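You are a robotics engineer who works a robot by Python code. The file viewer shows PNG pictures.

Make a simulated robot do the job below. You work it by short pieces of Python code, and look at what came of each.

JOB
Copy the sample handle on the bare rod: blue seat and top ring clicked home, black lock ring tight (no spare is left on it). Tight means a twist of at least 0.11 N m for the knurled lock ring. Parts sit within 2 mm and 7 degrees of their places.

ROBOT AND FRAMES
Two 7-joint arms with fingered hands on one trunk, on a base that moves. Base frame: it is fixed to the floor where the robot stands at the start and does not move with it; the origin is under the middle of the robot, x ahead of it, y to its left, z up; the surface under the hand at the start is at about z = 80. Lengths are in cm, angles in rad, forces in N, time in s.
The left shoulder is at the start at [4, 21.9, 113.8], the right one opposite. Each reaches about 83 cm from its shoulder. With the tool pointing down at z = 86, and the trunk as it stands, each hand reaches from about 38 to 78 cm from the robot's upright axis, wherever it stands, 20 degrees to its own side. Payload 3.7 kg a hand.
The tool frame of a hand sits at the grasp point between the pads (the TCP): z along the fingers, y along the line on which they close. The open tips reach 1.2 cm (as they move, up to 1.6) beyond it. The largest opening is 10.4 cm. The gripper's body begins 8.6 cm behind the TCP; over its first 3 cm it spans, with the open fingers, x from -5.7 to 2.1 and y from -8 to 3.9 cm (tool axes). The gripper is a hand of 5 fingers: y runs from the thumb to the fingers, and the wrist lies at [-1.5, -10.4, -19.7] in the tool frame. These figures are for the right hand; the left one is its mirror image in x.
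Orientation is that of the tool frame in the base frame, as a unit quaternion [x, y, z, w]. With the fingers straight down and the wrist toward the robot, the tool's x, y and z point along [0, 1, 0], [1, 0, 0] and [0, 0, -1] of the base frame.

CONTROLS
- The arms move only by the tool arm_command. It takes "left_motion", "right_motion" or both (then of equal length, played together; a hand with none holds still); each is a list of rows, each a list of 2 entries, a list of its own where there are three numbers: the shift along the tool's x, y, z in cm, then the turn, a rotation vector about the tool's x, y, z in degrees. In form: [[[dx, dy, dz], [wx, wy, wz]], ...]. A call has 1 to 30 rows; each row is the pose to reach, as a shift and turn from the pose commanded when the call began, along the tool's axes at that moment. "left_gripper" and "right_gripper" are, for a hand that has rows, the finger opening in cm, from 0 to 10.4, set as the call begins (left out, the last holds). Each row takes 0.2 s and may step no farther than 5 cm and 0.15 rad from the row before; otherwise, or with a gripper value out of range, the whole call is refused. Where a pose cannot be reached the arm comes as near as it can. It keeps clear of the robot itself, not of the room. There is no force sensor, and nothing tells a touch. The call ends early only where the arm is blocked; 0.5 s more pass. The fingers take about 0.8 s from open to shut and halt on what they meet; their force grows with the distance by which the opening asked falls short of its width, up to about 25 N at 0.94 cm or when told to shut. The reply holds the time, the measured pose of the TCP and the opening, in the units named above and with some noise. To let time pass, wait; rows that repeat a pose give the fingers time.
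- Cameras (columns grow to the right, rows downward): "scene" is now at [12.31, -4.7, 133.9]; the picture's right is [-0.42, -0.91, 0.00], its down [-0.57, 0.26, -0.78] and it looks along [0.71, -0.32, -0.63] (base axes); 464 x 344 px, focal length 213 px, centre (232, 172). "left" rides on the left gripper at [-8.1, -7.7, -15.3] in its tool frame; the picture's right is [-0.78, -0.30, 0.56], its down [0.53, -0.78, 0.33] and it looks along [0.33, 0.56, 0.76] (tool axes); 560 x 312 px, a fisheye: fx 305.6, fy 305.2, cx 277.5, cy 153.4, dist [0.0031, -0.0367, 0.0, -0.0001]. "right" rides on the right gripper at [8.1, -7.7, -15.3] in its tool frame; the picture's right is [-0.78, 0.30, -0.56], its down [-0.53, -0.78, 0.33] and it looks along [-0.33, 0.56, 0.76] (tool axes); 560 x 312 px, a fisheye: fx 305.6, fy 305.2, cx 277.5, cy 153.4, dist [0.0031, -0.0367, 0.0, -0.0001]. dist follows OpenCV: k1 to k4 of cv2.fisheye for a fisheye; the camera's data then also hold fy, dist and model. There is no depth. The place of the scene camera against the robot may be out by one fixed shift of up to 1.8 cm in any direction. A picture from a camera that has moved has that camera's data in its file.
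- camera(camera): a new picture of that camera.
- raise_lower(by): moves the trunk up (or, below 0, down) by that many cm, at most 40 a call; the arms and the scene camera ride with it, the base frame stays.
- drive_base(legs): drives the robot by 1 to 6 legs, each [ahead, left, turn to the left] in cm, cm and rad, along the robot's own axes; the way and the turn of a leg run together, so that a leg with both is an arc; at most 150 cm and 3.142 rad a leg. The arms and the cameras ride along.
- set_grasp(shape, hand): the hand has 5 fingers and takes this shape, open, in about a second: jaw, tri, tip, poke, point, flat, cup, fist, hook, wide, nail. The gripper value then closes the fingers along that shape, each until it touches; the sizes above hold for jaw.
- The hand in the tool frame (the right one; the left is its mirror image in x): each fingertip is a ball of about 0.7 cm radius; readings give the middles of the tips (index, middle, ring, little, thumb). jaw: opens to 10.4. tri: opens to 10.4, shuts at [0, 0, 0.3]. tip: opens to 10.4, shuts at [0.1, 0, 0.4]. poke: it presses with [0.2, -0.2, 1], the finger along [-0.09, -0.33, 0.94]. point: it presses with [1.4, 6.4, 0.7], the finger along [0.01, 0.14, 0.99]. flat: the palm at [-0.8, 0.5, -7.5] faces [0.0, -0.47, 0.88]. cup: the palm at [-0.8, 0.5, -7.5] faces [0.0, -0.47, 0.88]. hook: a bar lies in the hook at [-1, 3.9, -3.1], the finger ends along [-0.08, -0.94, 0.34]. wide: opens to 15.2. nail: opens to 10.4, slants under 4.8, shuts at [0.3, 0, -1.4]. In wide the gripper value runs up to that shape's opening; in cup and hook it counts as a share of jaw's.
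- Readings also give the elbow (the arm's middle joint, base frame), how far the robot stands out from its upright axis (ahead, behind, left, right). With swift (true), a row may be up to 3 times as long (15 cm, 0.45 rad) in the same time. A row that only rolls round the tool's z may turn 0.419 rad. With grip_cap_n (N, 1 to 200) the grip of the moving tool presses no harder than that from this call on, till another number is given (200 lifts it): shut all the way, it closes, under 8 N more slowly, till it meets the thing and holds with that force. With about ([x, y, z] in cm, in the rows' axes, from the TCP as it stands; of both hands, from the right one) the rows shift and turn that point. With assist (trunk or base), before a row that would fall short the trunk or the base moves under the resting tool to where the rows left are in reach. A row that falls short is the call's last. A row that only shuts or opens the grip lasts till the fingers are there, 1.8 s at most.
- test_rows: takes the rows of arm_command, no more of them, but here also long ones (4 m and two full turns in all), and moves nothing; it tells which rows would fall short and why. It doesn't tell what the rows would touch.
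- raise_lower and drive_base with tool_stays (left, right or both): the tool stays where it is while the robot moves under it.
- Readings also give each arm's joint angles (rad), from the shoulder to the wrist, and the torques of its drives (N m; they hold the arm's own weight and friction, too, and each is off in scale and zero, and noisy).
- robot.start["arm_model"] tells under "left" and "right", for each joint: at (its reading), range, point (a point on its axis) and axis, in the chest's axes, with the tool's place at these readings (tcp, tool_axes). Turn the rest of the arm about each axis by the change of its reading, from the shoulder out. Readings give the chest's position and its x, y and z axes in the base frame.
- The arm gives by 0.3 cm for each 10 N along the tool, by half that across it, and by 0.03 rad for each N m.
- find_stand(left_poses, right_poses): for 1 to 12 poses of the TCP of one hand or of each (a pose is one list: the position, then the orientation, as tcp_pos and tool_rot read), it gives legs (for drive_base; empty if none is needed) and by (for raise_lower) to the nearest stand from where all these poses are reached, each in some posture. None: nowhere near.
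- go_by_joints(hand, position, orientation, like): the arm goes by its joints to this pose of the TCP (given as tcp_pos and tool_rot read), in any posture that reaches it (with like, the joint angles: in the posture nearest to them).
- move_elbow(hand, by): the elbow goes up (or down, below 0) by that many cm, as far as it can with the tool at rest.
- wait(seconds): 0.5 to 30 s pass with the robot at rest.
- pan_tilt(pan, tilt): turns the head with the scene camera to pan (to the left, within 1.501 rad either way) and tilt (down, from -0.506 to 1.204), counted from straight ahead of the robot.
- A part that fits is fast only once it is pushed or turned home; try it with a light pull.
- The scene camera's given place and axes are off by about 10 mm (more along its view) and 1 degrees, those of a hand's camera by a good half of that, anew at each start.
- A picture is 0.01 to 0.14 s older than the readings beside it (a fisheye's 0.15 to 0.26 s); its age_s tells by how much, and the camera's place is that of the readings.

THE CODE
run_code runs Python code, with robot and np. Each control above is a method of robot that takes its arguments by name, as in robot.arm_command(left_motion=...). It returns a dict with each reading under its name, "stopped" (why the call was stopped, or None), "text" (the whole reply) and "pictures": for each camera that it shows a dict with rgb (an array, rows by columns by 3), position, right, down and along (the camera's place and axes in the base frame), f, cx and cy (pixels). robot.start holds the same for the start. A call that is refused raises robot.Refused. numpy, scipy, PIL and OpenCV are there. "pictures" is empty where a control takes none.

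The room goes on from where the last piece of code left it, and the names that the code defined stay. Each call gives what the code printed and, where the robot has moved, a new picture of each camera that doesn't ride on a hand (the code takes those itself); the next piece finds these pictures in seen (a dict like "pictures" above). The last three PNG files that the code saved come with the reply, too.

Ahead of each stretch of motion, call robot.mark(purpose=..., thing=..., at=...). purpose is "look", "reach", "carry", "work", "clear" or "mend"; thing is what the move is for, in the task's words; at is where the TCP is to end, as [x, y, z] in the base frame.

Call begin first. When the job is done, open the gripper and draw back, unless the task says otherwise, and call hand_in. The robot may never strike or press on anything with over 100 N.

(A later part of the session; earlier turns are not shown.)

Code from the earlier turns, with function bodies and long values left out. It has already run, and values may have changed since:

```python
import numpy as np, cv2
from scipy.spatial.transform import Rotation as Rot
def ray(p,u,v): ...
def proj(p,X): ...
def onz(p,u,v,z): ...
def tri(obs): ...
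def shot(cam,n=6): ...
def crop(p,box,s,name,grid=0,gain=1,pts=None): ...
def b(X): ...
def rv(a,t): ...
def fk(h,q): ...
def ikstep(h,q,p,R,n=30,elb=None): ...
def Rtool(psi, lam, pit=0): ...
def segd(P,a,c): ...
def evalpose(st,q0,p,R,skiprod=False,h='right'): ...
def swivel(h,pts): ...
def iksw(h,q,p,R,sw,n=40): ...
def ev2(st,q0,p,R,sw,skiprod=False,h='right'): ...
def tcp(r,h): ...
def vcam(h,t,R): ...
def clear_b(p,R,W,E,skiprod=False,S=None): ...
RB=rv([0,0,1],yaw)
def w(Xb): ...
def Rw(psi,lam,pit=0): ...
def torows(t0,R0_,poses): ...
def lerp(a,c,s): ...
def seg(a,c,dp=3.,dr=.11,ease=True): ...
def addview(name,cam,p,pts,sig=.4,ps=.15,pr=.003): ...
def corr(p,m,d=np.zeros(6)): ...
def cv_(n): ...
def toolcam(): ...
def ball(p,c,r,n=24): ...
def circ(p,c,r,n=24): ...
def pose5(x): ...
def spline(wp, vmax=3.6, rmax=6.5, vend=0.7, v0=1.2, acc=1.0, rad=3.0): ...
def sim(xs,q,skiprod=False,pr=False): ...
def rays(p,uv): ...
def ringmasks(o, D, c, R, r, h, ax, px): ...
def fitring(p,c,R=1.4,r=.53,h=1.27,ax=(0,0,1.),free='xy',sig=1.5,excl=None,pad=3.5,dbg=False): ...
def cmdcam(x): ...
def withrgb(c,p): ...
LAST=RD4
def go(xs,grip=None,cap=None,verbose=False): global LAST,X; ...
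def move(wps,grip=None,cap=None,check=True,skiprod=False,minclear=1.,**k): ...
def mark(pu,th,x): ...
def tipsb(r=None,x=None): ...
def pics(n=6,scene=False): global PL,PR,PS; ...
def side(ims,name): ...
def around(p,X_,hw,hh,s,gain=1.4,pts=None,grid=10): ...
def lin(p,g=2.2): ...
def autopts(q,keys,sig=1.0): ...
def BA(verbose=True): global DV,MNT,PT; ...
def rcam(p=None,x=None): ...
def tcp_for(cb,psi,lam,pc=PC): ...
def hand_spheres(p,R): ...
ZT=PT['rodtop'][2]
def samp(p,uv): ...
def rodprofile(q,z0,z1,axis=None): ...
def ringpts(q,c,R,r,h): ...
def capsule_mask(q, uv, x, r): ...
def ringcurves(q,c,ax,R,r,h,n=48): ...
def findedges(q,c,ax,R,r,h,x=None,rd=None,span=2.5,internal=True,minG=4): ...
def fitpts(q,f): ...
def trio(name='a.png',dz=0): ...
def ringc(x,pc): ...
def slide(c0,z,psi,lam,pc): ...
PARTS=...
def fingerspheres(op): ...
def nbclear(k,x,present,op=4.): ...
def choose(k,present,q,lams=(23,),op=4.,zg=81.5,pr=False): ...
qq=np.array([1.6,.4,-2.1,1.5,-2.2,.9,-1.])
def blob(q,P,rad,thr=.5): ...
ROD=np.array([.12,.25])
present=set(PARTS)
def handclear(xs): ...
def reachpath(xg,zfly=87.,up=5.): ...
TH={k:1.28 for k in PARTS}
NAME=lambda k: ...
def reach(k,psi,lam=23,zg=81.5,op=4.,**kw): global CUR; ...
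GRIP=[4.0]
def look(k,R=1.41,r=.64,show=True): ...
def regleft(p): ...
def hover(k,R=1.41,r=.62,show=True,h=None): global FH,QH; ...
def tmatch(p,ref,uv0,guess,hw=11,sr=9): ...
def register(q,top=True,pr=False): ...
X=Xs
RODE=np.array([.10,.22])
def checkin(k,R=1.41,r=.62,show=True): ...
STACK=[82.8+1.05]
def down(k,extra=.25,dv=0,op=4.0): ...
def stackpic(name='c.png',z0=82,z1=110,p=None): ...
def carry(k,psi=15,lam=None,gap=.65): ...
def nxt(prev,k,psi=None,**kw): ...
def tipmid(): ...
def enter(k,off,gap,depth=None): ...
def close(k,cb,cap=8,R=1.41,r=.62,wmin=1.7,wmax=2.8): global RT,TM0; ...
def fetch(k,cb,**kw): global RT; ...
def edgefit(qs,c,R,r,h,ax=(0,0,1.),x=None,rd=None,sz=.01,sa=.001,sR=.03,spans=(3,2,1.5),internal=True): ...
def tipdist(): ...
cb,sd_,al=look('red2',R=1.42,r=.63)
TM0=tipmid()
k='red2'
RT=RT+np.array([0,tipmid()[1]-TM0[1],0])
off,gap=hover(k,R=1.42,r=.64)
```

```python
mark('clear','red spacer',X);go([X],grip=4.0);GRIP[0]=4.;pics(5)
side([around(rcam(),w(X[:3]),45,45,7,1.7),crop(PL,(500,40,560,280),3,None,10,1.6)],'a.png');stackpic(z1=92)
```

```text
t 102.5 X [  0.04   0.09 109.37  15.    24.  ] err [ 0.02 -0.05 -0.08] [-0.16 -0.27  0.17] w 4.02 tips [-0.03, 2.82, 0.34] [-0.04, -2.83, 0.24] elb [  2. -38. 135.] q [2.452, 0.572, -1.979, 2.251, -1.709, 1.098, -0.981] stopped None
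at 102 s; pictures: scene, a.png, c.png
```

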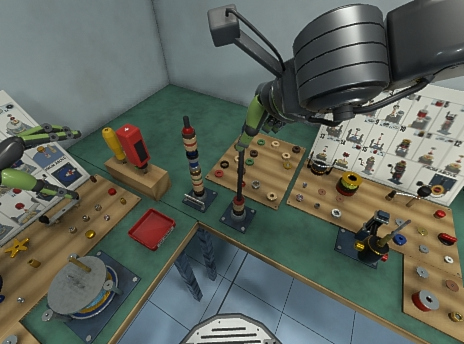

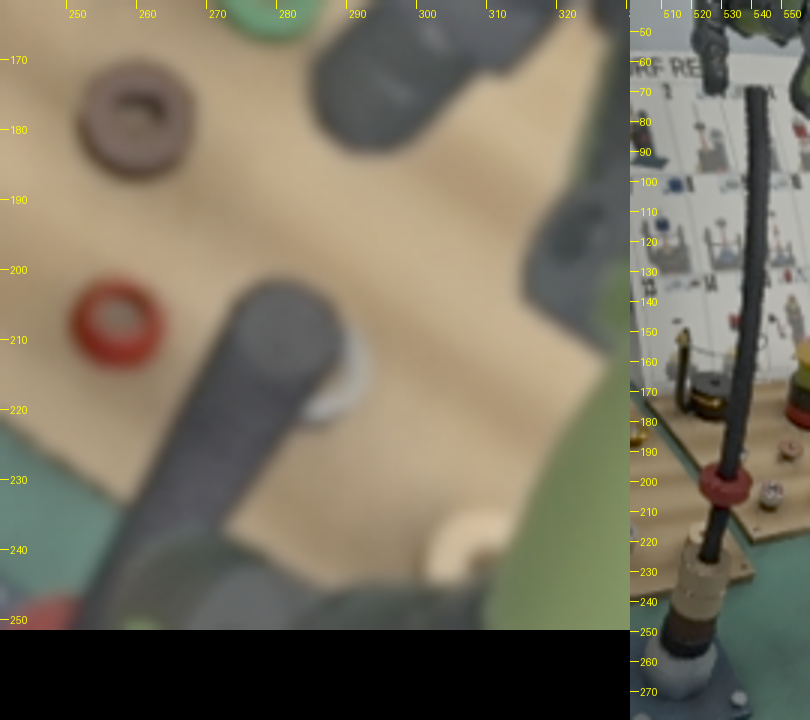

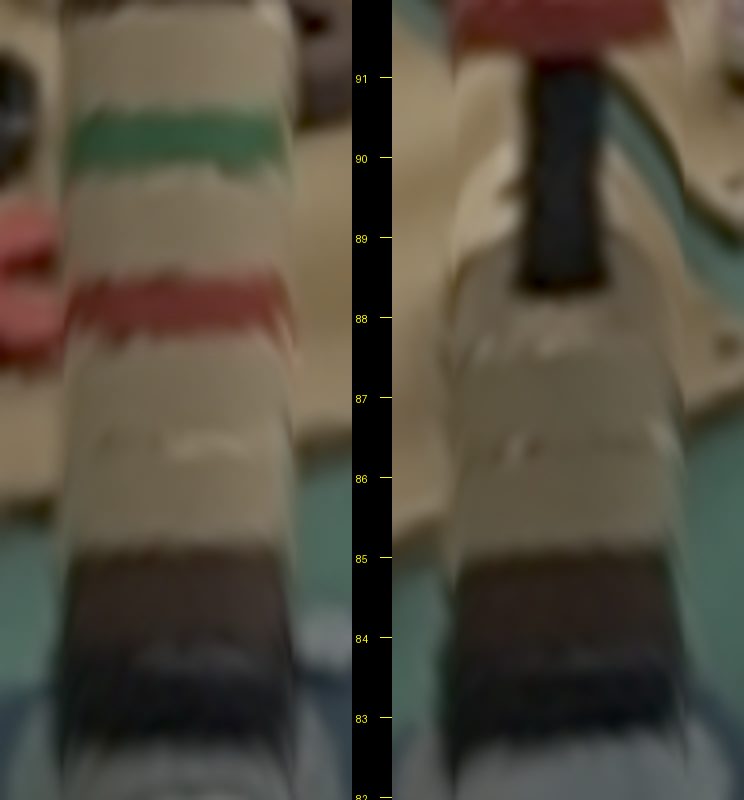

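```python
pics(5);stackpic(z1=94)
q,d=register(rcam(),pr=True);print(b(onz(q,281.3,208.2,ZT)),b(onz(rcam(),281.3,208.2,ZT)))
```

```text
reg 6 [ 0.04 -0.06 -0.17] [-0.16 -0.14  0.26] res 0.67 sc 0.97
[  0.04   0.22 108.79] [  0.08   0.29 108.79]
at 102 s; pictures: c.png
```

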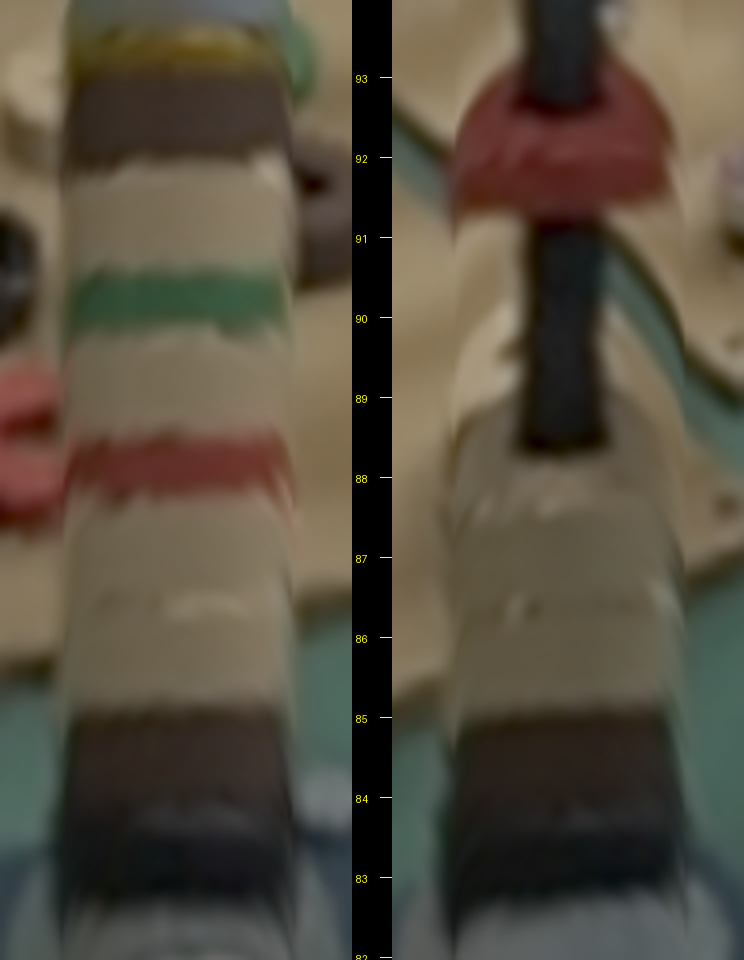

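```python
RODE=np.array([.08,.23]);STACK[0]+=.78
def reachtop(k,psi,lam=23,zg=81.68,op=4.):
    xg=tcp_for([*PARTS[k][:2],zg],psi,lam);print(nbclear(k,xg,present,op));mark('reach',NAME(k),xg)
    d=xg[:2]-ROD;d/=np.linalg.norm(d)
    move([X+[.3,0,3,0,0],np.r_[ROD+d*9,111,X[3:]*.4+xg[3:]*.6],xg+[0,0,9,0,0],xg],grip=op if abs(op-GRIP[0])>.01 else None,rad=[2,6,5],vend=.4,v0=.9,minclear=1.);GRIP[0]=op
o=choose('cork3',present,qq,zg=81.68);print(o[:3])
reachtop('cork3',o[0][1]);cb,sd_,al=look('cork3');stackpic(z1=94)
```

```text
[(np.float64(7.31), 5, 23, (0.54, 'brown1'), (3.7, 'rod'), 0.47), (np.float64(7.14), 0, 23, (0.7, 'brown1'), (2.9, 'rod'), 0.47), (np.float64(6.59), 10, 23, (0.39, 'brown1'), (4.7, 'rod'), 0.47)]
(0.54, 'brown1')
rows 16 clear (2.9, 'rod', array([17.,  9., 94.,  6., 23.]))
t 106.6 X [19.   10.15 82.05  5.   23.  ] err [ 0.01 -0.03 -0.01] [-0.1  -0.33 -0.01] w 4.03 tips [-0.03, 2.82, 0.34] [-0.04, -2.83, 0.24] elb [  8. -25. 115.] q [1.676, 0.278, -2.215, 1.435, -2.307, 0.806, -0.864] stopped None
seen [18.94 10.36 82.02] map [18.88 10.29 82.02] left of pinch 0.06 along 0.06 R r h 1.44 0.63 1.27 [100] 0.19
at 107 s; pictures: scene, a.png, c.png
```

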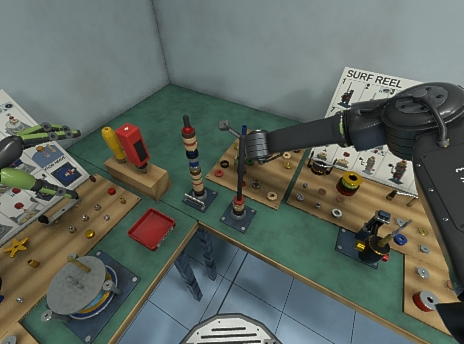

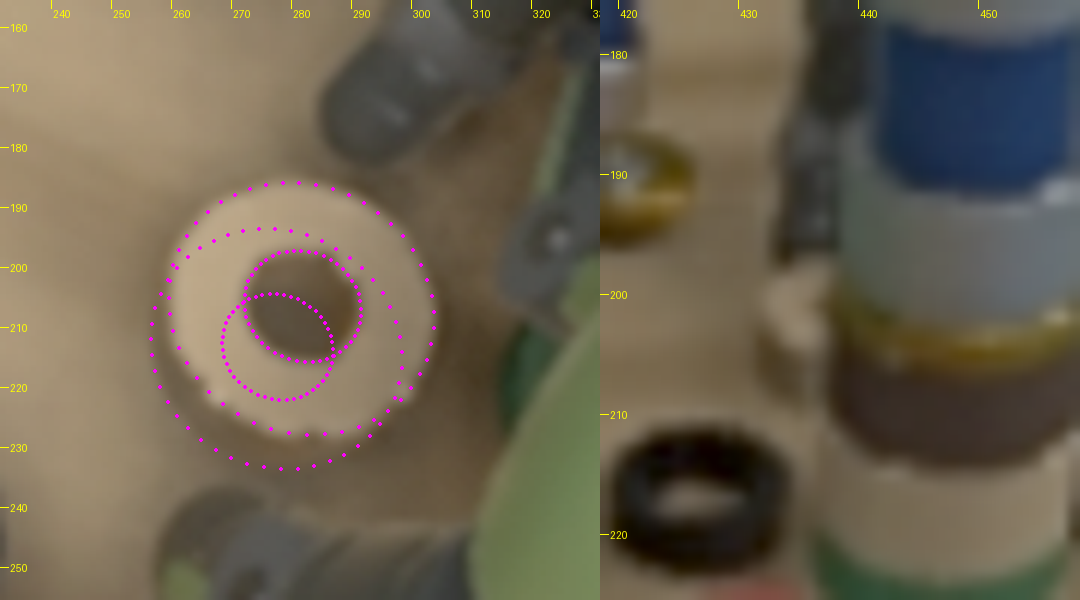

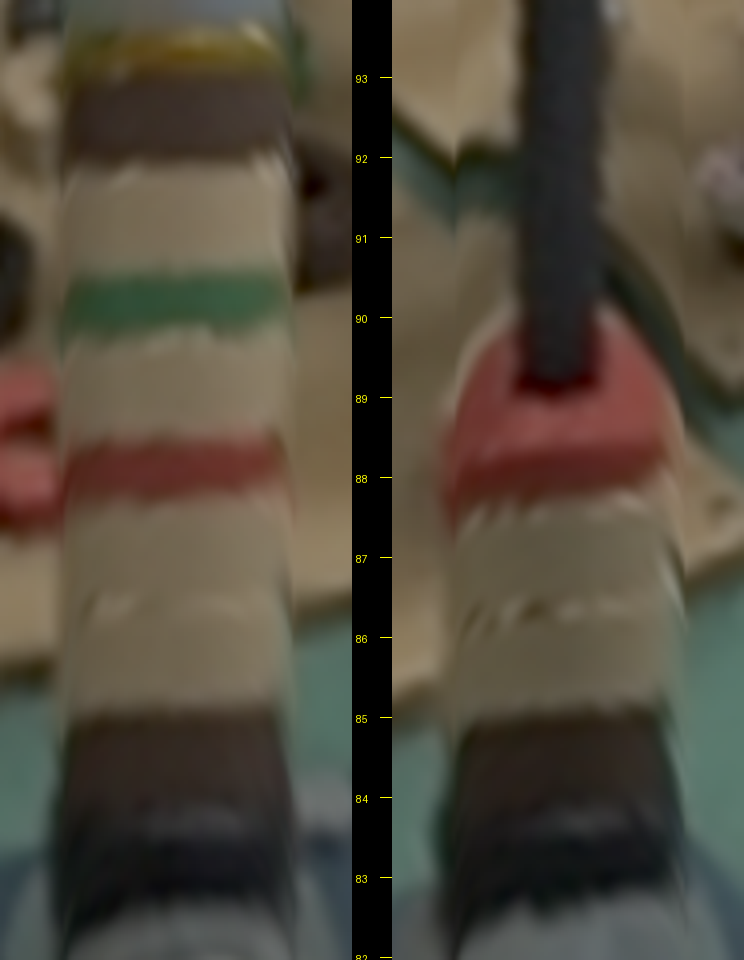

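```python
def close(k,cb,cap=8,R=1.42,r=.63,dmax=4.1,dmin=3.3):
    global RT,TM0
    go([X,X,X],grip=0,cap=cap);GRIP[0]=0;print('tipdist %.2f'%tipdist())
    assert dmin<tipdist()<dmax
    pics(4);q=rcam();q['isright']=True;TM0=tipmid();c=np.array(cb)+Rtool(X[3],X[4])[:,1]*(TM0[1]+.12)*.7
    f=edgefit([q],w(c),R,r,TH[k]*.93,x=X,rd=LAST,sR=.015,spans=(4,2.5,1.5));RT=Rtool(X[3],X[4]).T@(b(f['c'])-X[:3]);print('top in tool',RT,f['n'],round(f['med'],2));present.discard(k)
def carry(k,psi=15,lam=None,gap=.55):
    lam=X[4] if lam is None else lam
    xh=tcp_for([RODE[0]-.03,RODE[1]+.03,ZT+TH[k]+gap],psi,lam,RT);mark('carry',NAME(k)+' onto the bare rod',xh)
    d=X[:2]-ROD;L=np.linalg.norm(d);d/=L;best=None
    for zl in(5,9,14,19):
        for rv_ in(5,7,9):
            wp=[X+[0,0,zl,0,0],np.r_[ROD+d*rv_,xh[2]+2.6,X[3:]*.3+xh[3:]*.7],xh+[0,0,2,0,0],xh];xs=spline([X]+wp,vmax=1.5,acc=9,v0=1.5,vend=1.5,rad=[5,5,1.5])
            c=handclear([x for x in xs[3:] if x[2]<xh[2]+.5 and np.linalg.norm(x[:2]-ROD)>2.5]).min();sc=len(xs)*1.5+20*max(0,2.6-c)
            if best is None or sc<best[0]: best=(sc,wp,c)
    print('carry clear',round(best[2],1));move(best[1],v0=.5,rad=[5,5,1.5],vend=.45,skiprod=True,minclear=.3)
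def fetch(k,cb,depth=None,**kw):
    global RT
    close(k,cb,**kw);carry(k);print('tipdist %.2f'%tipdist());RT=RT+np.array([0,tipmid()[1]-TM0[1],0]);off,gap=hover(k,R=1.42,r=.63)
    assert FH['med']<.3 and FH['n'][0]>60 and np.hypot(*off)<.6 and np.hypot(*FH['ax'][:2])<.13 and .1<gap<1
    enter(k,off,gap,depth);checkin(k);print('tipdist %.2f'%tipdist())
def down(k,extra=.25,dv=0,op=4.0):
    x=X.copy();x[2]=STACK[0]+1.33+extra;x[1]+=dv
    move([x],skiprod=True,vmax=2.8,v0=.8,acc=.6,vend=.45)
    mark('clear',NAME(k),X);go([X],grip=op);GRIP[0]=op;STACK[0]+=TH[k]
fetch('cork3',cb)
```

```text
t 108.2 X [19.   10.15 82.05  5.   23.  ] err [-0.05 -0.01  0.  ] [-0.1  -0.33 -0.01] w 2.5 tips [-0.03, 1.69, 0.43] [-0.01, -2.16, 0.31] elb [  8. -25. 115.] q [1.676, 0.278, -2.213, 1.436, -2.307, 0.808, -0.862] stopped None
tipdist 3.85
top in tool [ 0.29 -0.24  0.15] [89] 0.17
carry clear 2.9
rows 16 clear (5.9, 'seat', array([19., 10., 83.,  5., 23.]))
t 111.7 X [  0.37   0.01 110.65  15.    23.  ] err [-0.03  0.    0.12] [-0.04  0.06  0.25] w 2.3 tips [-0.03, 1.69, 0.43] [-0.02, -2.17, 0.19] elb [  2. -39. 134.] q [2.419, 0.593, -1.902, 2.215, -1.663, 1.168, -1.052] stopped None
tipdist 3.87
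reg 7 [0.14 0.03 0.23] [-0.07  0.2   0.25] res 1.12 sc 0.98
ring top [  0.15   0.38 110.9 ] tilt [-0.02 -0.01] gap 0.83 corr [-0.08 -0.16] rodlat [ 0.02 -0.08 -0.07] R r h 1.43 0.63 1.27 [97, 21] 0.27 dzL 0.15
t 112.8 X [  0.29  -0.15 108.92  15.    23.  ] err [-0.   -0.08 -0.01] [-0.08 -0.04  0.24] w 2.33 tips [0.02, 1.83, 0.38] [-0.02, -2.17, 0.19] elb [  3. -38. 133.] q [2.389, 0.592, -1.922, 2.253, -1.724, 1.161, -1.0] stopped None
reg 7 [0.05 0.02 0.08] [-0.08  0.21  0.36] res 0.61 sc 0.97
ring top [  0.07   0.25 108.98] tilt [-0.02 -0.  ] [79] 0.18
tipdist 4.00
at 113 s; pictures: scene, a.png, b.png
```

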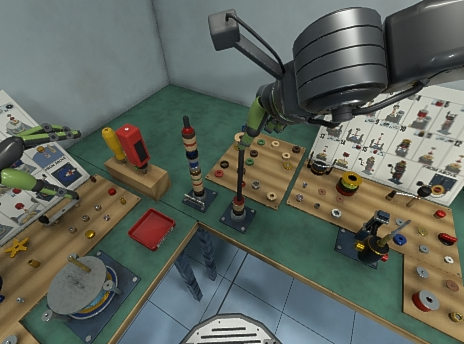

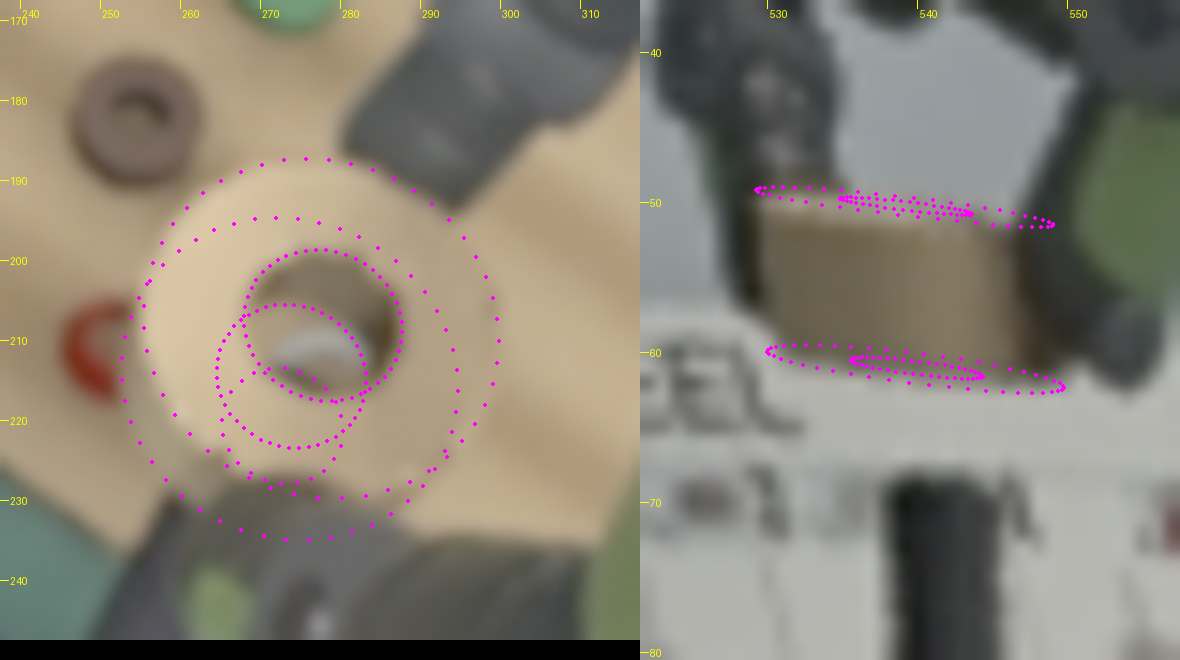

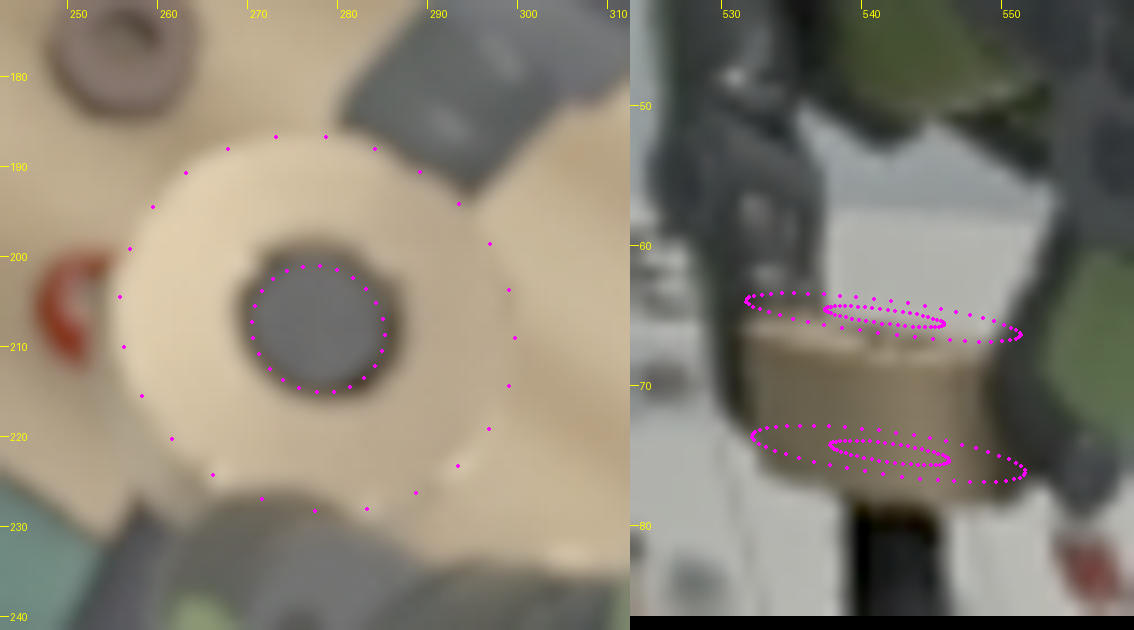

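```python
for k in present:
    if k!='red2': PARTS[k][:2]+=[.06,.09]
PC=np.array([-.1,-.1,.36]);tcp_for.__defaults__=(PC,)
down('cork3',op=4.4)
o=choose('green1',present,qq,zg=81.65);print(o[:4])
psi=o[0][1];reach('green1',psi,zg=81.64);cb,sd_,al=look('green1',R=1.42,r=.64);stackpic(z1=94)
```

```text
rows 11 clear (11.8, 'sample', array([  0.,  -0., 101.,  15.,  23.]))
t 115.5 X [ 0.29 -0.15 90.05 15.   23.  ] err [-0.03  0.   -0.03] [-0.04  0.06  0.25] w 2.17 tips [-0.01, 1.8, 0.31] [0.11, -1.98, 0.28] elb [  8. -31. 123.] q [1.939, 0.464, -2.199, 2.337, -2.457, 1.185, -0.55] stopped None
t 117.0 X [ 0.29 -0.15 90.05 15.   23.  ] err [-0.07 -0.02 -0.01] [-0.04  0.06  0.25] w 4.36 tips [0.05, 2.89, 0.39] [-0.04, -2.97, 0.3] elb [  8. -31. 123.] q [1.939, 0.466, -2.199, 2.337, -2.457, 1.187, -0.552] stopped None
[(np.float64(7.39), 50, 23, (0.67, 'brown3'), (5.4, 'seat'), 0.15), (np.float64(6.45), 45, 23, (0.4, 'brown3'), (5.5, 'seat'), 0.48), (np.float64(5.22), 40, 23, (0.15, 'brown3'), (5.7, 'seat'), 0.47), (np.float64(5.02), -40, 23, (0.6, 'brown1'), (0.3, 'rod'), 0.48)]
nb (0.67, 'brown3') [[1.5, -4.5, 91.0, 15.0, 23.0], [6.9, -4.0, 89.8, 28.4, 23.0], [14.8, 2.0, 88.4, 41.1, 23.0], [20.1, 6.6, 87.0, 50.0, 23.0], [20.1, 6.6, 82.0, 50.0, 23.0]]
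Traceback (most recent call last):
  File "code62", line 7, in <module>
    psi=o[0][1];reach('green1',psi,zg=81.64);cb,sd_,al=look('green1',R=1.42,r=.64);stackpic(z1=94)
                ~~~~~^^^^^^^^^^^^^^^^^^^^^^^
  File "code39", line 28, in reach
    mark('reach',NAME(k),xg);move(wp,grip=op if abs(op-GRIP[0])>.01 else None,rad=[3,5,5,3],vend=.45,v0=.9,minclear=.3);GRIP[0]=op
                             ~~~~^^^^^^^^^^^^^^^^^^^^^^^^^^^^^^^^^^^^^^^^^^^^^^^^^^^^^^^^^^^^^^^^^^^^^^^^^^^^^^^^^^^^^^
  File "code25", line 27, in move
    assert e<.03,('ik',x,q,e)
           ^^^^^
AssertionError: ('ik', array([16.8 ,  3.77, 87.89, 44.47, 23.  ]), array([ 2.08,  0.36, -2.54,  1.61, -2.28, -0.04, -1.17]), np.float64(0.3570985636201486))
at 117 s; pictures: scene
```

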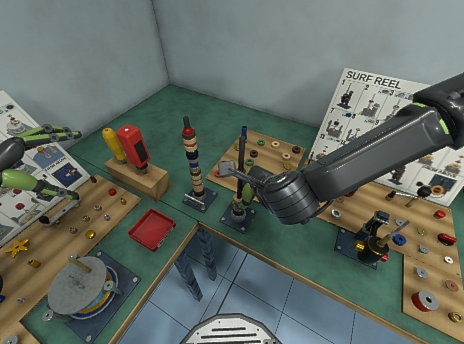

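```python
qc=np.array(LAST['right_joint angles']);print(np.degrees(swivel('right',fk('right',qc)[2])))
mark('reach','green spacer',np.r_[PARTS['green1'][:2],82])
r=robot.move_elbow(hand='right',by=-6);LAST=r;t,R=tcp(r,'right');print(r['clock'],b(t)-X[:3],r['right_joint angles'],b(r['right_elbow']),r['stopped'],np.degrees(swivel('right',fk('right',np.array(r['right_joint angles']))[2])))
reach('green1',50,zg=81.64);cb,sd_,al=look('green1',R=1.42,r=.64);stackpic(z1=94)
```

```text
119.45065571865419
118.0 [-0.08  0.04  0.1 ] [1.758, 0.553, -2.018, 2.335, -2.473, 1.309, -0.707] [  9.42 -32.87 118.43] None 107.79864453272681
nb (0.67, 'brown3') [[1.5, -4.5, 91.0, 15.0, 23.0], [6.9, -4.0, 89.8, 28.4, 23.0], [14.8, 2.0, 88.4, 41.1, 23.0], [20.1, 6.6, 87.0, 50.0, 23.0], [20.1, 6.6, 82.0, 50.0, 23.0]]
rows 14 clear (2.8, 'rod', array([ 1., -1., 90., 15., 23.]))
t 121.3 X [20.1   6.63 82.01 50.   23.  ] err [-0.21 -0.06  0.05] [-0.26  0.14  0.16] w 4.05 tips [-0.01, 2.74, 0.38] [0.06, -2.82, 0.27] elb [ 10. -32. 111.] q [1.494, 0.529, -1.936, 1.227, -1.312, 0.435, -2.773] stopped None
seen [20.25  6.54 81.5 ] map [20.    6.58 81.5 ] left of pinch -0.22 along 0.13 R r h 1.43 0.65 0.74 [111] 0.18
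at 121 s; pictures: scene, a.png, c.png
```

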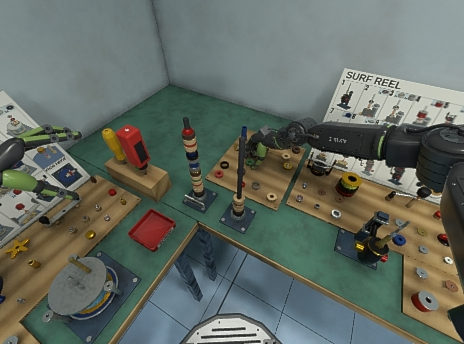

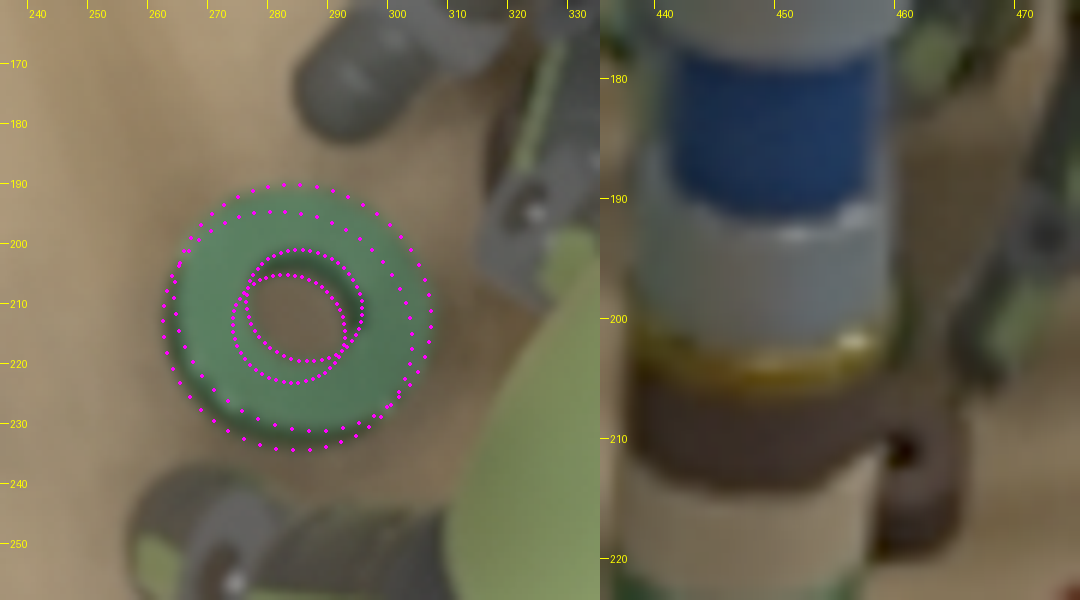

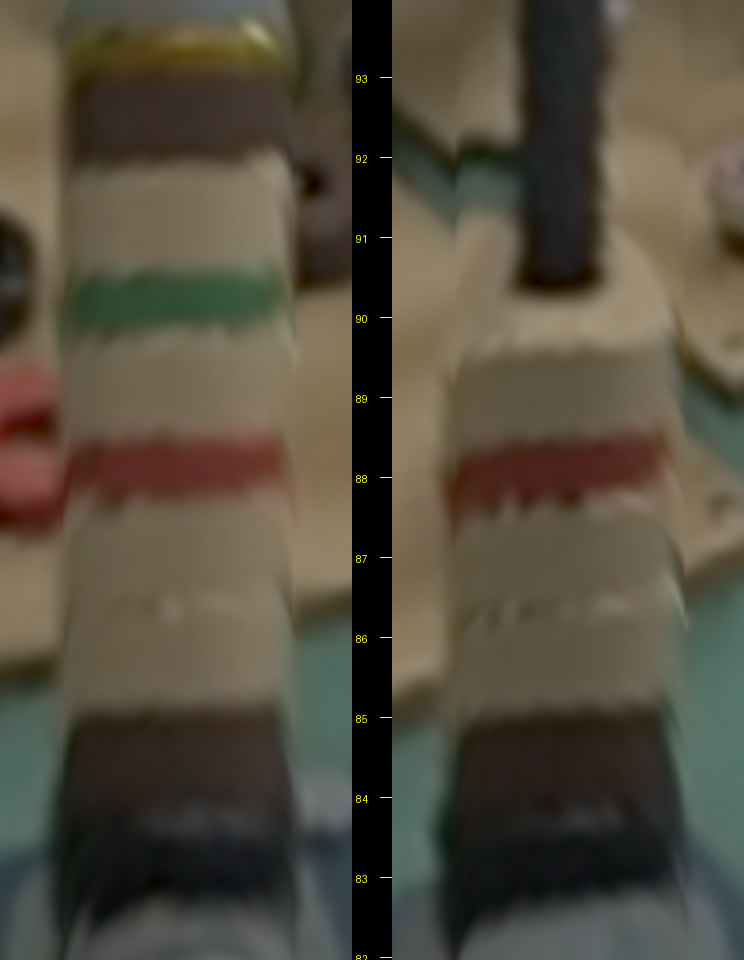

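```python
def nudge(sd_,al):
    a=np.radians(X[3]);d=sd_*np.array([-np.sin(a),np.cos(a)])+al*np.array([np.cos(a),np.sin(a)]);go([X+[d[0],d[1],0,0,0]])
nudge(-.21,.08);cb,sd_,al=look('green1',R=1.42,r=.64,show=False)
go([X,X,X,X],grip=0,cap=5);GRIP[0]=0;print(tipdist())
cb,sd_,al=look('green1',R=1.42,r=.64)
```

```text
t 121.9 X [20.31  6.55 82.01 50.   23.  ] err [-0.13  0.09  0.21] [-0.28  0.16 -0.  ] w 4.05 tips [-0.01, 2.74, 0.38] [0.06, -2.82, 0.27] elb [ 10. -32. 111.] q [1.489, 0.529, -1.927, 1.216, -1.304, 0.442, -2.789] stopped None
seen [20.31  6.51 81.5 ] map [20.    6.58 81.5 ] left of pinch -0.08 along 0.07 R r h 1.42 0.65 0.74 [111] 0.23
t 123.8 X [20.31  6.55 82.01 50.   23.  ] err [-0.14  0.11  0.26] [-0.28  0.16 -0.  ] w 2.28 tips [0.08, 1.81, 0.43] [-0.03, -2.13, 0.28] elb [ 10. -32. 111.] q [1.489, 0.529, -1.927, 1.216, -1.302, 0.443, -2.791] stopped None
3.9443884190074385
seen [20.24  6.45 81.5 ] map [20.    6.58 81.5 ] left of pinch -0.07 along -0.03 R r h 1.44 0.65 0.74 [90] 0.22
at 124 s; pictures: scene, a.png
```

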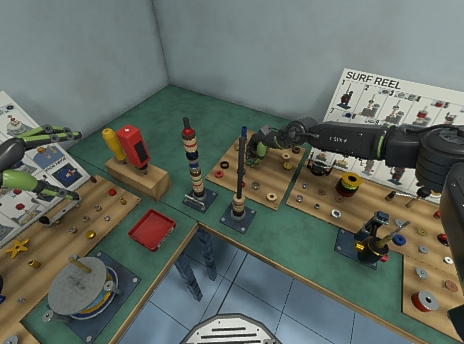

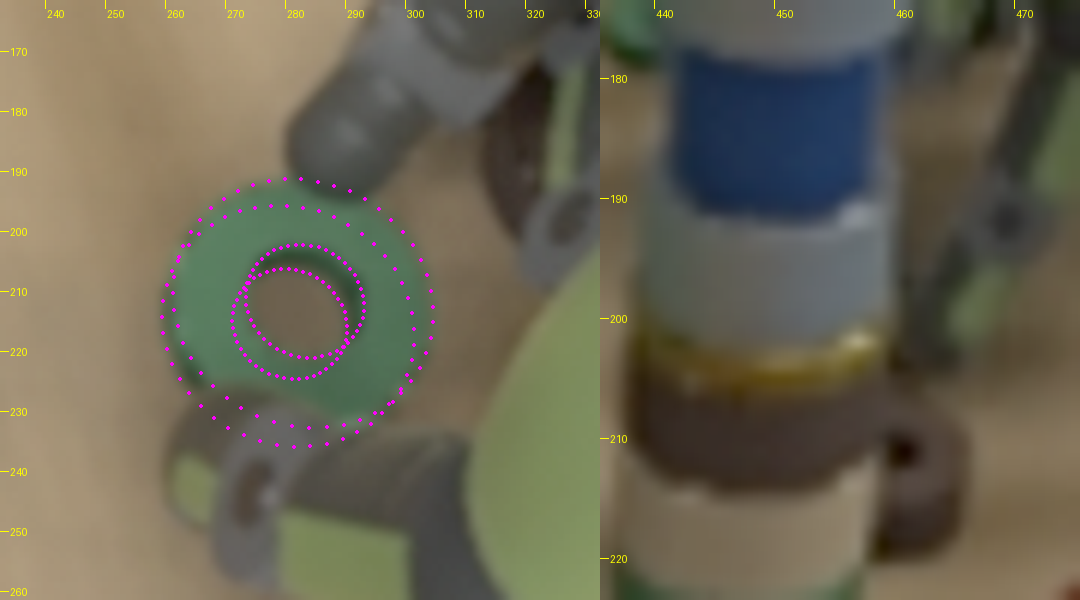

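```python
k='green1';RT=Rtool(X[3],X[4]).T@(cb-X[:3]);TM0=tipmid();print(RT);present.discard(k)
carry(k,gap=.5);print(tipdist());RT=RT+np.array([0,tipmid()[1]-TM0[1],0]);off,gap=hover(k,R=1.42,r=.64)
```

```text
[-0.21 -0.13  0.46]
carry clear 3.9
rows 17 clear (5.3, 'seat', array([20.,  7., 83., 50., 23.]))
t 128.4 X [  0.17   0.31 110.56  15.    23.  ] err [ 0.03  0.11 -0.04] [-0.1   0.26  0.04] w 1.81 tips [0.11, 1.31, 0.34] [0.18, -1.7, 0.29] elb [  0. -39. 136.] q [2.536, 0.539, -2.028, 2.208, -1.616, 1.052, -1.035] stopped None
3.0112289849827096
reg 7 [-0.   -0.09 -0.08] [0.13 0.25 0.19] res 1.03 sc 0.99
ring top [ -0.28   0.14 110.13] tilt [-0.03  0.05] gap 0.59 corr [0.34 0.12] rodlat [-0.08 -0.06 -0.04] R r h 1.42 0.64 0.76 [34, 16] 0.37 dzL -0.07
at 128 s; pictures: scene, a.png
```

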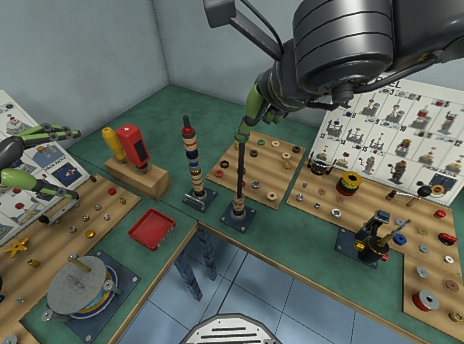

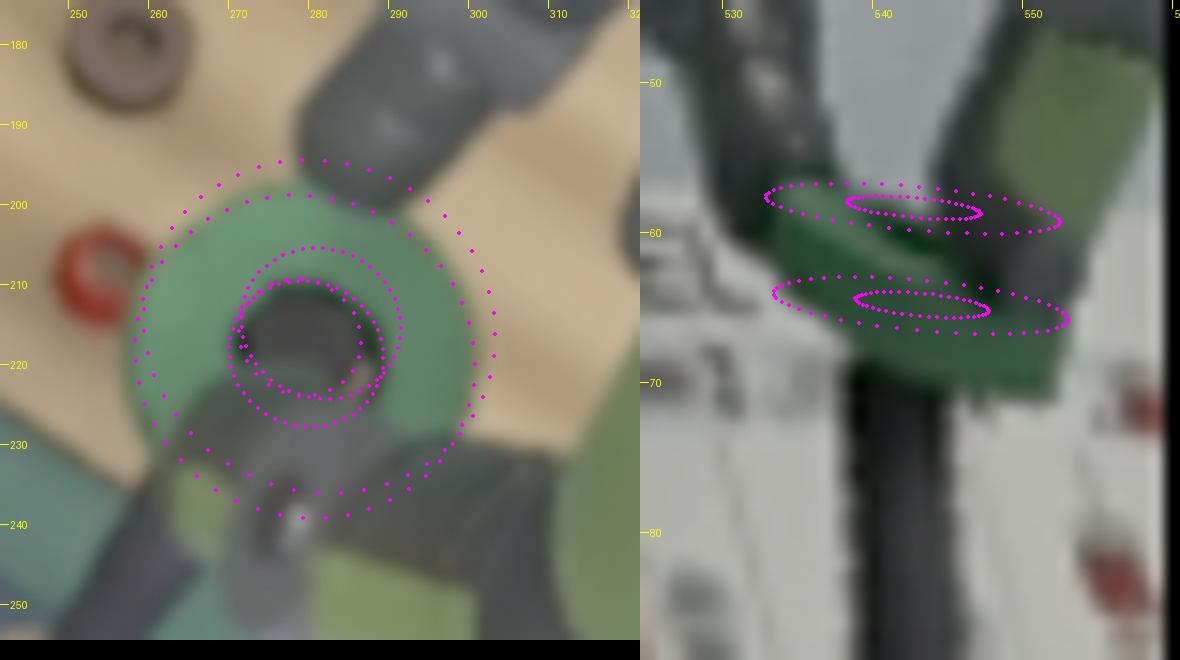

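```python
pics(12);q,d=register(rcam(),pr=True);ql,dz=regleft(PL)
c0,res=tri([(q,279.8,218.5),(ql,543.5,62)]);print(b(c0),res)
f=edgefit([q,ql],c0,1.42,.63,.76,ax=RB@np.array([-.4,-.05,0])+[0,0,1],x=None,rd=LAST,sz=.15,sa=.15,sR=.01,spans=(2.5,1.5,1.2));cb=b(f['c']);ab=RB.T@f['ax'];print('top',cb,'axis',ab,'bottom',cb-ab*.76,'mid',cb-ab*.38,f['n'],f['med'],'rod',RODE,ZT)
side([around(q,f['c'],32,32,9,2,np.vstack([fitpts(q,f),circ(q,w([*RODE,ZT]),.5)])),around(ql,f['c'],16,18,16,2,fitpts(ql,f))],'a.png')
side([around(q,f['c'],32,32,9,2),around(ql,f['c'],16,18,16,2)],'b.png')
```

```text
reg 7 [ 0.   -0.09 -0.08] [0.13 0.25 0.19] res 1.02 sc 0.99
[ -0.38   0.12 109.72] [array([-0.1, -0.1]), array([0.1, 0. ])]
top [ -0.46   0.08 109.86] axis [-0.24 -0.12  0.96] bottom [ -0.28   0.17 109.12] mid [ -0.37   0.12 109.49] [54, 50] 0.23332469292842573 rod [0.08 0.23] 108.78846544527697
at 128 s; pictures: a.png, b.png
```

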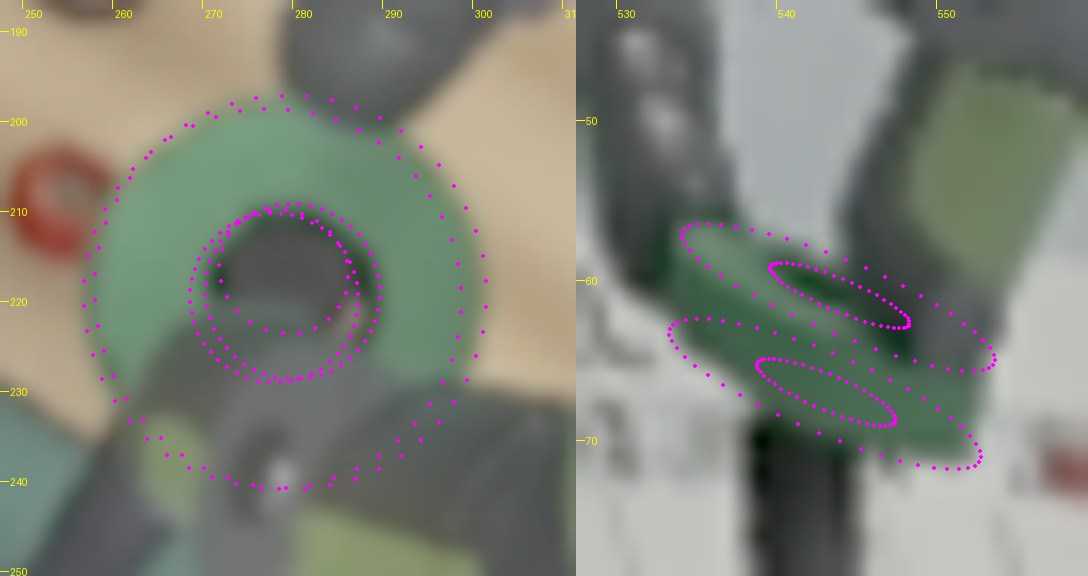

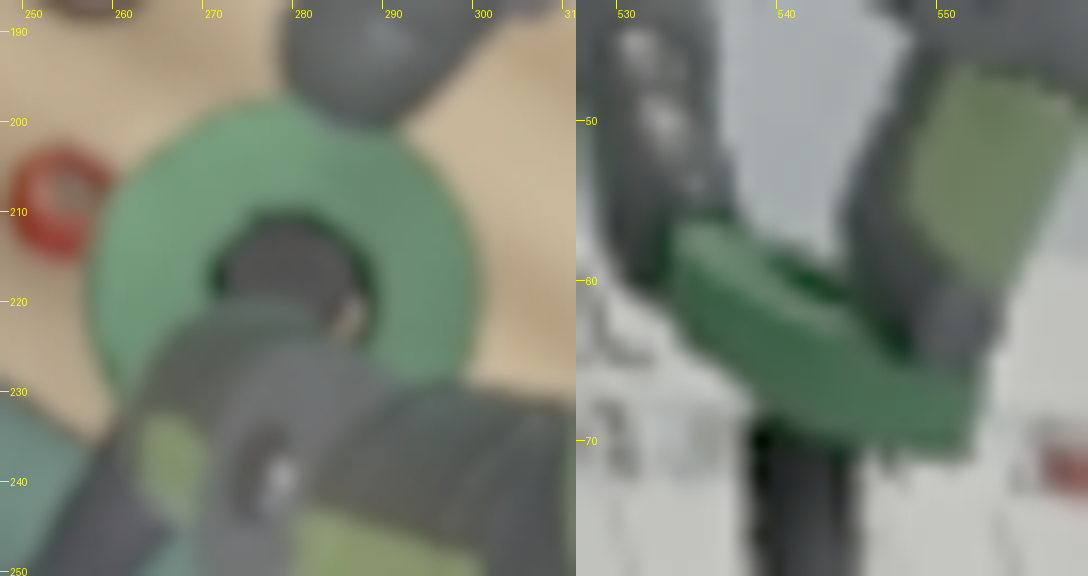

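```python
mark('mend','green spacer',X+[.4,.1,-1.1,0,0])
t0,R0_=pose5(X);mid=f['c']-f['ax']*.38-w(d)+w([0,0,0]);axr=np.cross(f['ax'],[0,0,1.]);ang=np.arcsin(np.linalg.norm(axr))*.85
sh=RB@np.array([RODE[0]+.37-.02,RODE[1]-.12,0])
def pz(s,dz):
    Rr=rv(axr,ang*s);return mid+Rr@(t0-mid)+sh*s+[0,0,dz],Rr@R0_
PS_=[pz(.4,.05),pz(.85,.05),pz(1,0),pz(1,-.3),pz(1,-.7),pz(1,-1.1)]
r=robot.arm_command(right_motion=torows(t0,R0_,PS_));LAST=r;PX=PS_[-1];print(r['clock'],r['right_gripper_width'],r['right_fingertips'][0],r['right_fingertips'][4],r['stopped'],b(tcp(r,'right')[0])-b(PX[0]))
pics(5);ql,dz=regleft(PL);q=corr(vcam('right',*PX),MNT['right']);q['rgb']=PR['rgb']
side([around(q,w([*RODE,ZT]),32,32,9,2),around(ql,w([*RODE,ZT]),16,18,16,2)],'b.png')
```

```text
130.0 1.81 [0.16, 1.14, 0.3] [0.08, -1.79, 0.34] None [-0.02  0.08 -0.07]
at 130 s; pictures: scene, b.png
```

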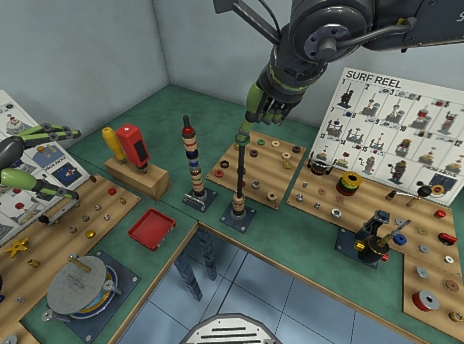

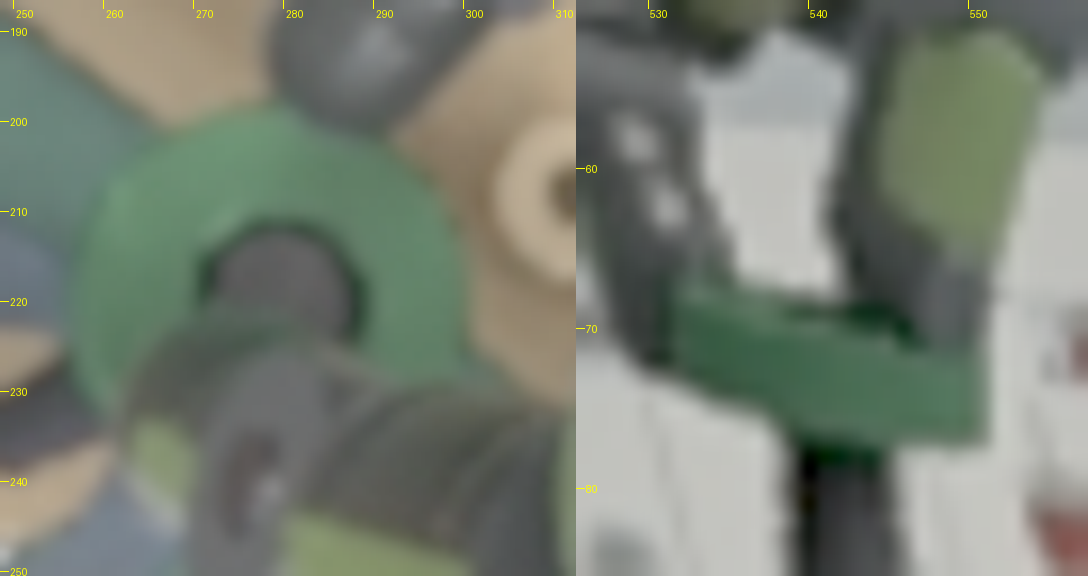

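```python
mark('clear','green spacer',X)
r=robot.arm_command(right_motion=[[[0,0,0],[0,0,0]]],right_gripper=4.0);LAST=r;GRIP[0]=4.;print(r['clock'],r['right_gripper_width'],r['right_joint angles']);STACK[0]+=.78
for k in('cork1','cork5','cork6'): print(k,choose(k,present,qq,zg=81.68)[:2])
```

```text
131.0 4.14 [2.435, 0.55, -2.004, 2.049, -1.382, 1.082, -1.264]
cork1 [(np.float64(7.33), 60, 23, (1.36, 'hood'), (3.5, 'shaft'), 0.32), (np.float64(6.88), 55, 23, (1.54, 'hood'), (2.8, 'shaft'), 0.34)]
cork5 [(np.float64(5.53), -55, 23, (1.39, 'brown4'), (1.2, 'wire'), 0.49), (np.float64(5.29), -50, 23, (1.2, 'brown4'), (0.8, 'wire'), 0.48)]
cork6 [(np.float64(7.7), 15, 23, (1.85, 'cork5'), (3.6, 'poster4'), 0.51), (np.float64(7.66), 10, 23, (1.72, 'brown4'), (3.5, 'poster4'), 0.51)]
at 131 s; pictures: scene
```

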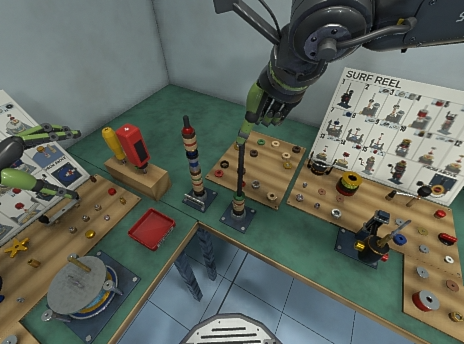

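```python
k='cork6';xg=tcp_for([*PARTS[k][:2],81.68],10,23);mark('reach',NAME(k),xg)
X=np.r_[b(PX[0]),15,23];dR=PX[1]@pose5(X)[1].T;dv_=Rot.from_matrix(dR).as_rotvec()
d=xg[:2]-ROD;d/=np.linalg.norm(d)
xs=spline([X,X+[.3,0,3,0,0],np.r_[ROD+d*10,111,13,23],xg+[0,0,9,0,0],xg],rad=[2,6,5],vend=.4,v0=.9)
sim(xs[2:],np.array(LAST['right_joint angles']))
ps=[]
for i,x in enumerate(xs):
    p,R=pose5(x);s=max(0,1-(i+1)/6);ps.append((p,Rot.from_rotvec(dv_*s).as_matrix()@R))
r=robot.arm_command(right_motion=torows(*PX,ps));LAST=r;X=xg.copy();print(r['clock'],r['stopped'],b(tcp(r,'right')[0])-X[:3],r['right_joint angles'])
cb,sd_,al=look(k,R=1.42,r=.63);stackpic(z1=94)
```

```text
n 16 clear (3.5, 'poster4', array([33.,  2., 82., 10., 23.])) margin 0.29 err 0.0 q [ 1.63  0.44 -2.28  1.06 -1.84  0.4  -1.58] elbow [  9. -30. 114.] sw 127
135.8 None [-0.09  0.08  0.05] [1.583, 0.478, -2.145, 1.079, -1.918, 0.466, -1.62]
seen [32.72  1.95 82.02] map [32.61  2.12 82.02] left of pinch -0.19 along 0.08 R r h 1.43 0.63 1.27 [105] 0.22
at 136 s; pictures: scene, a.png, c.png
```

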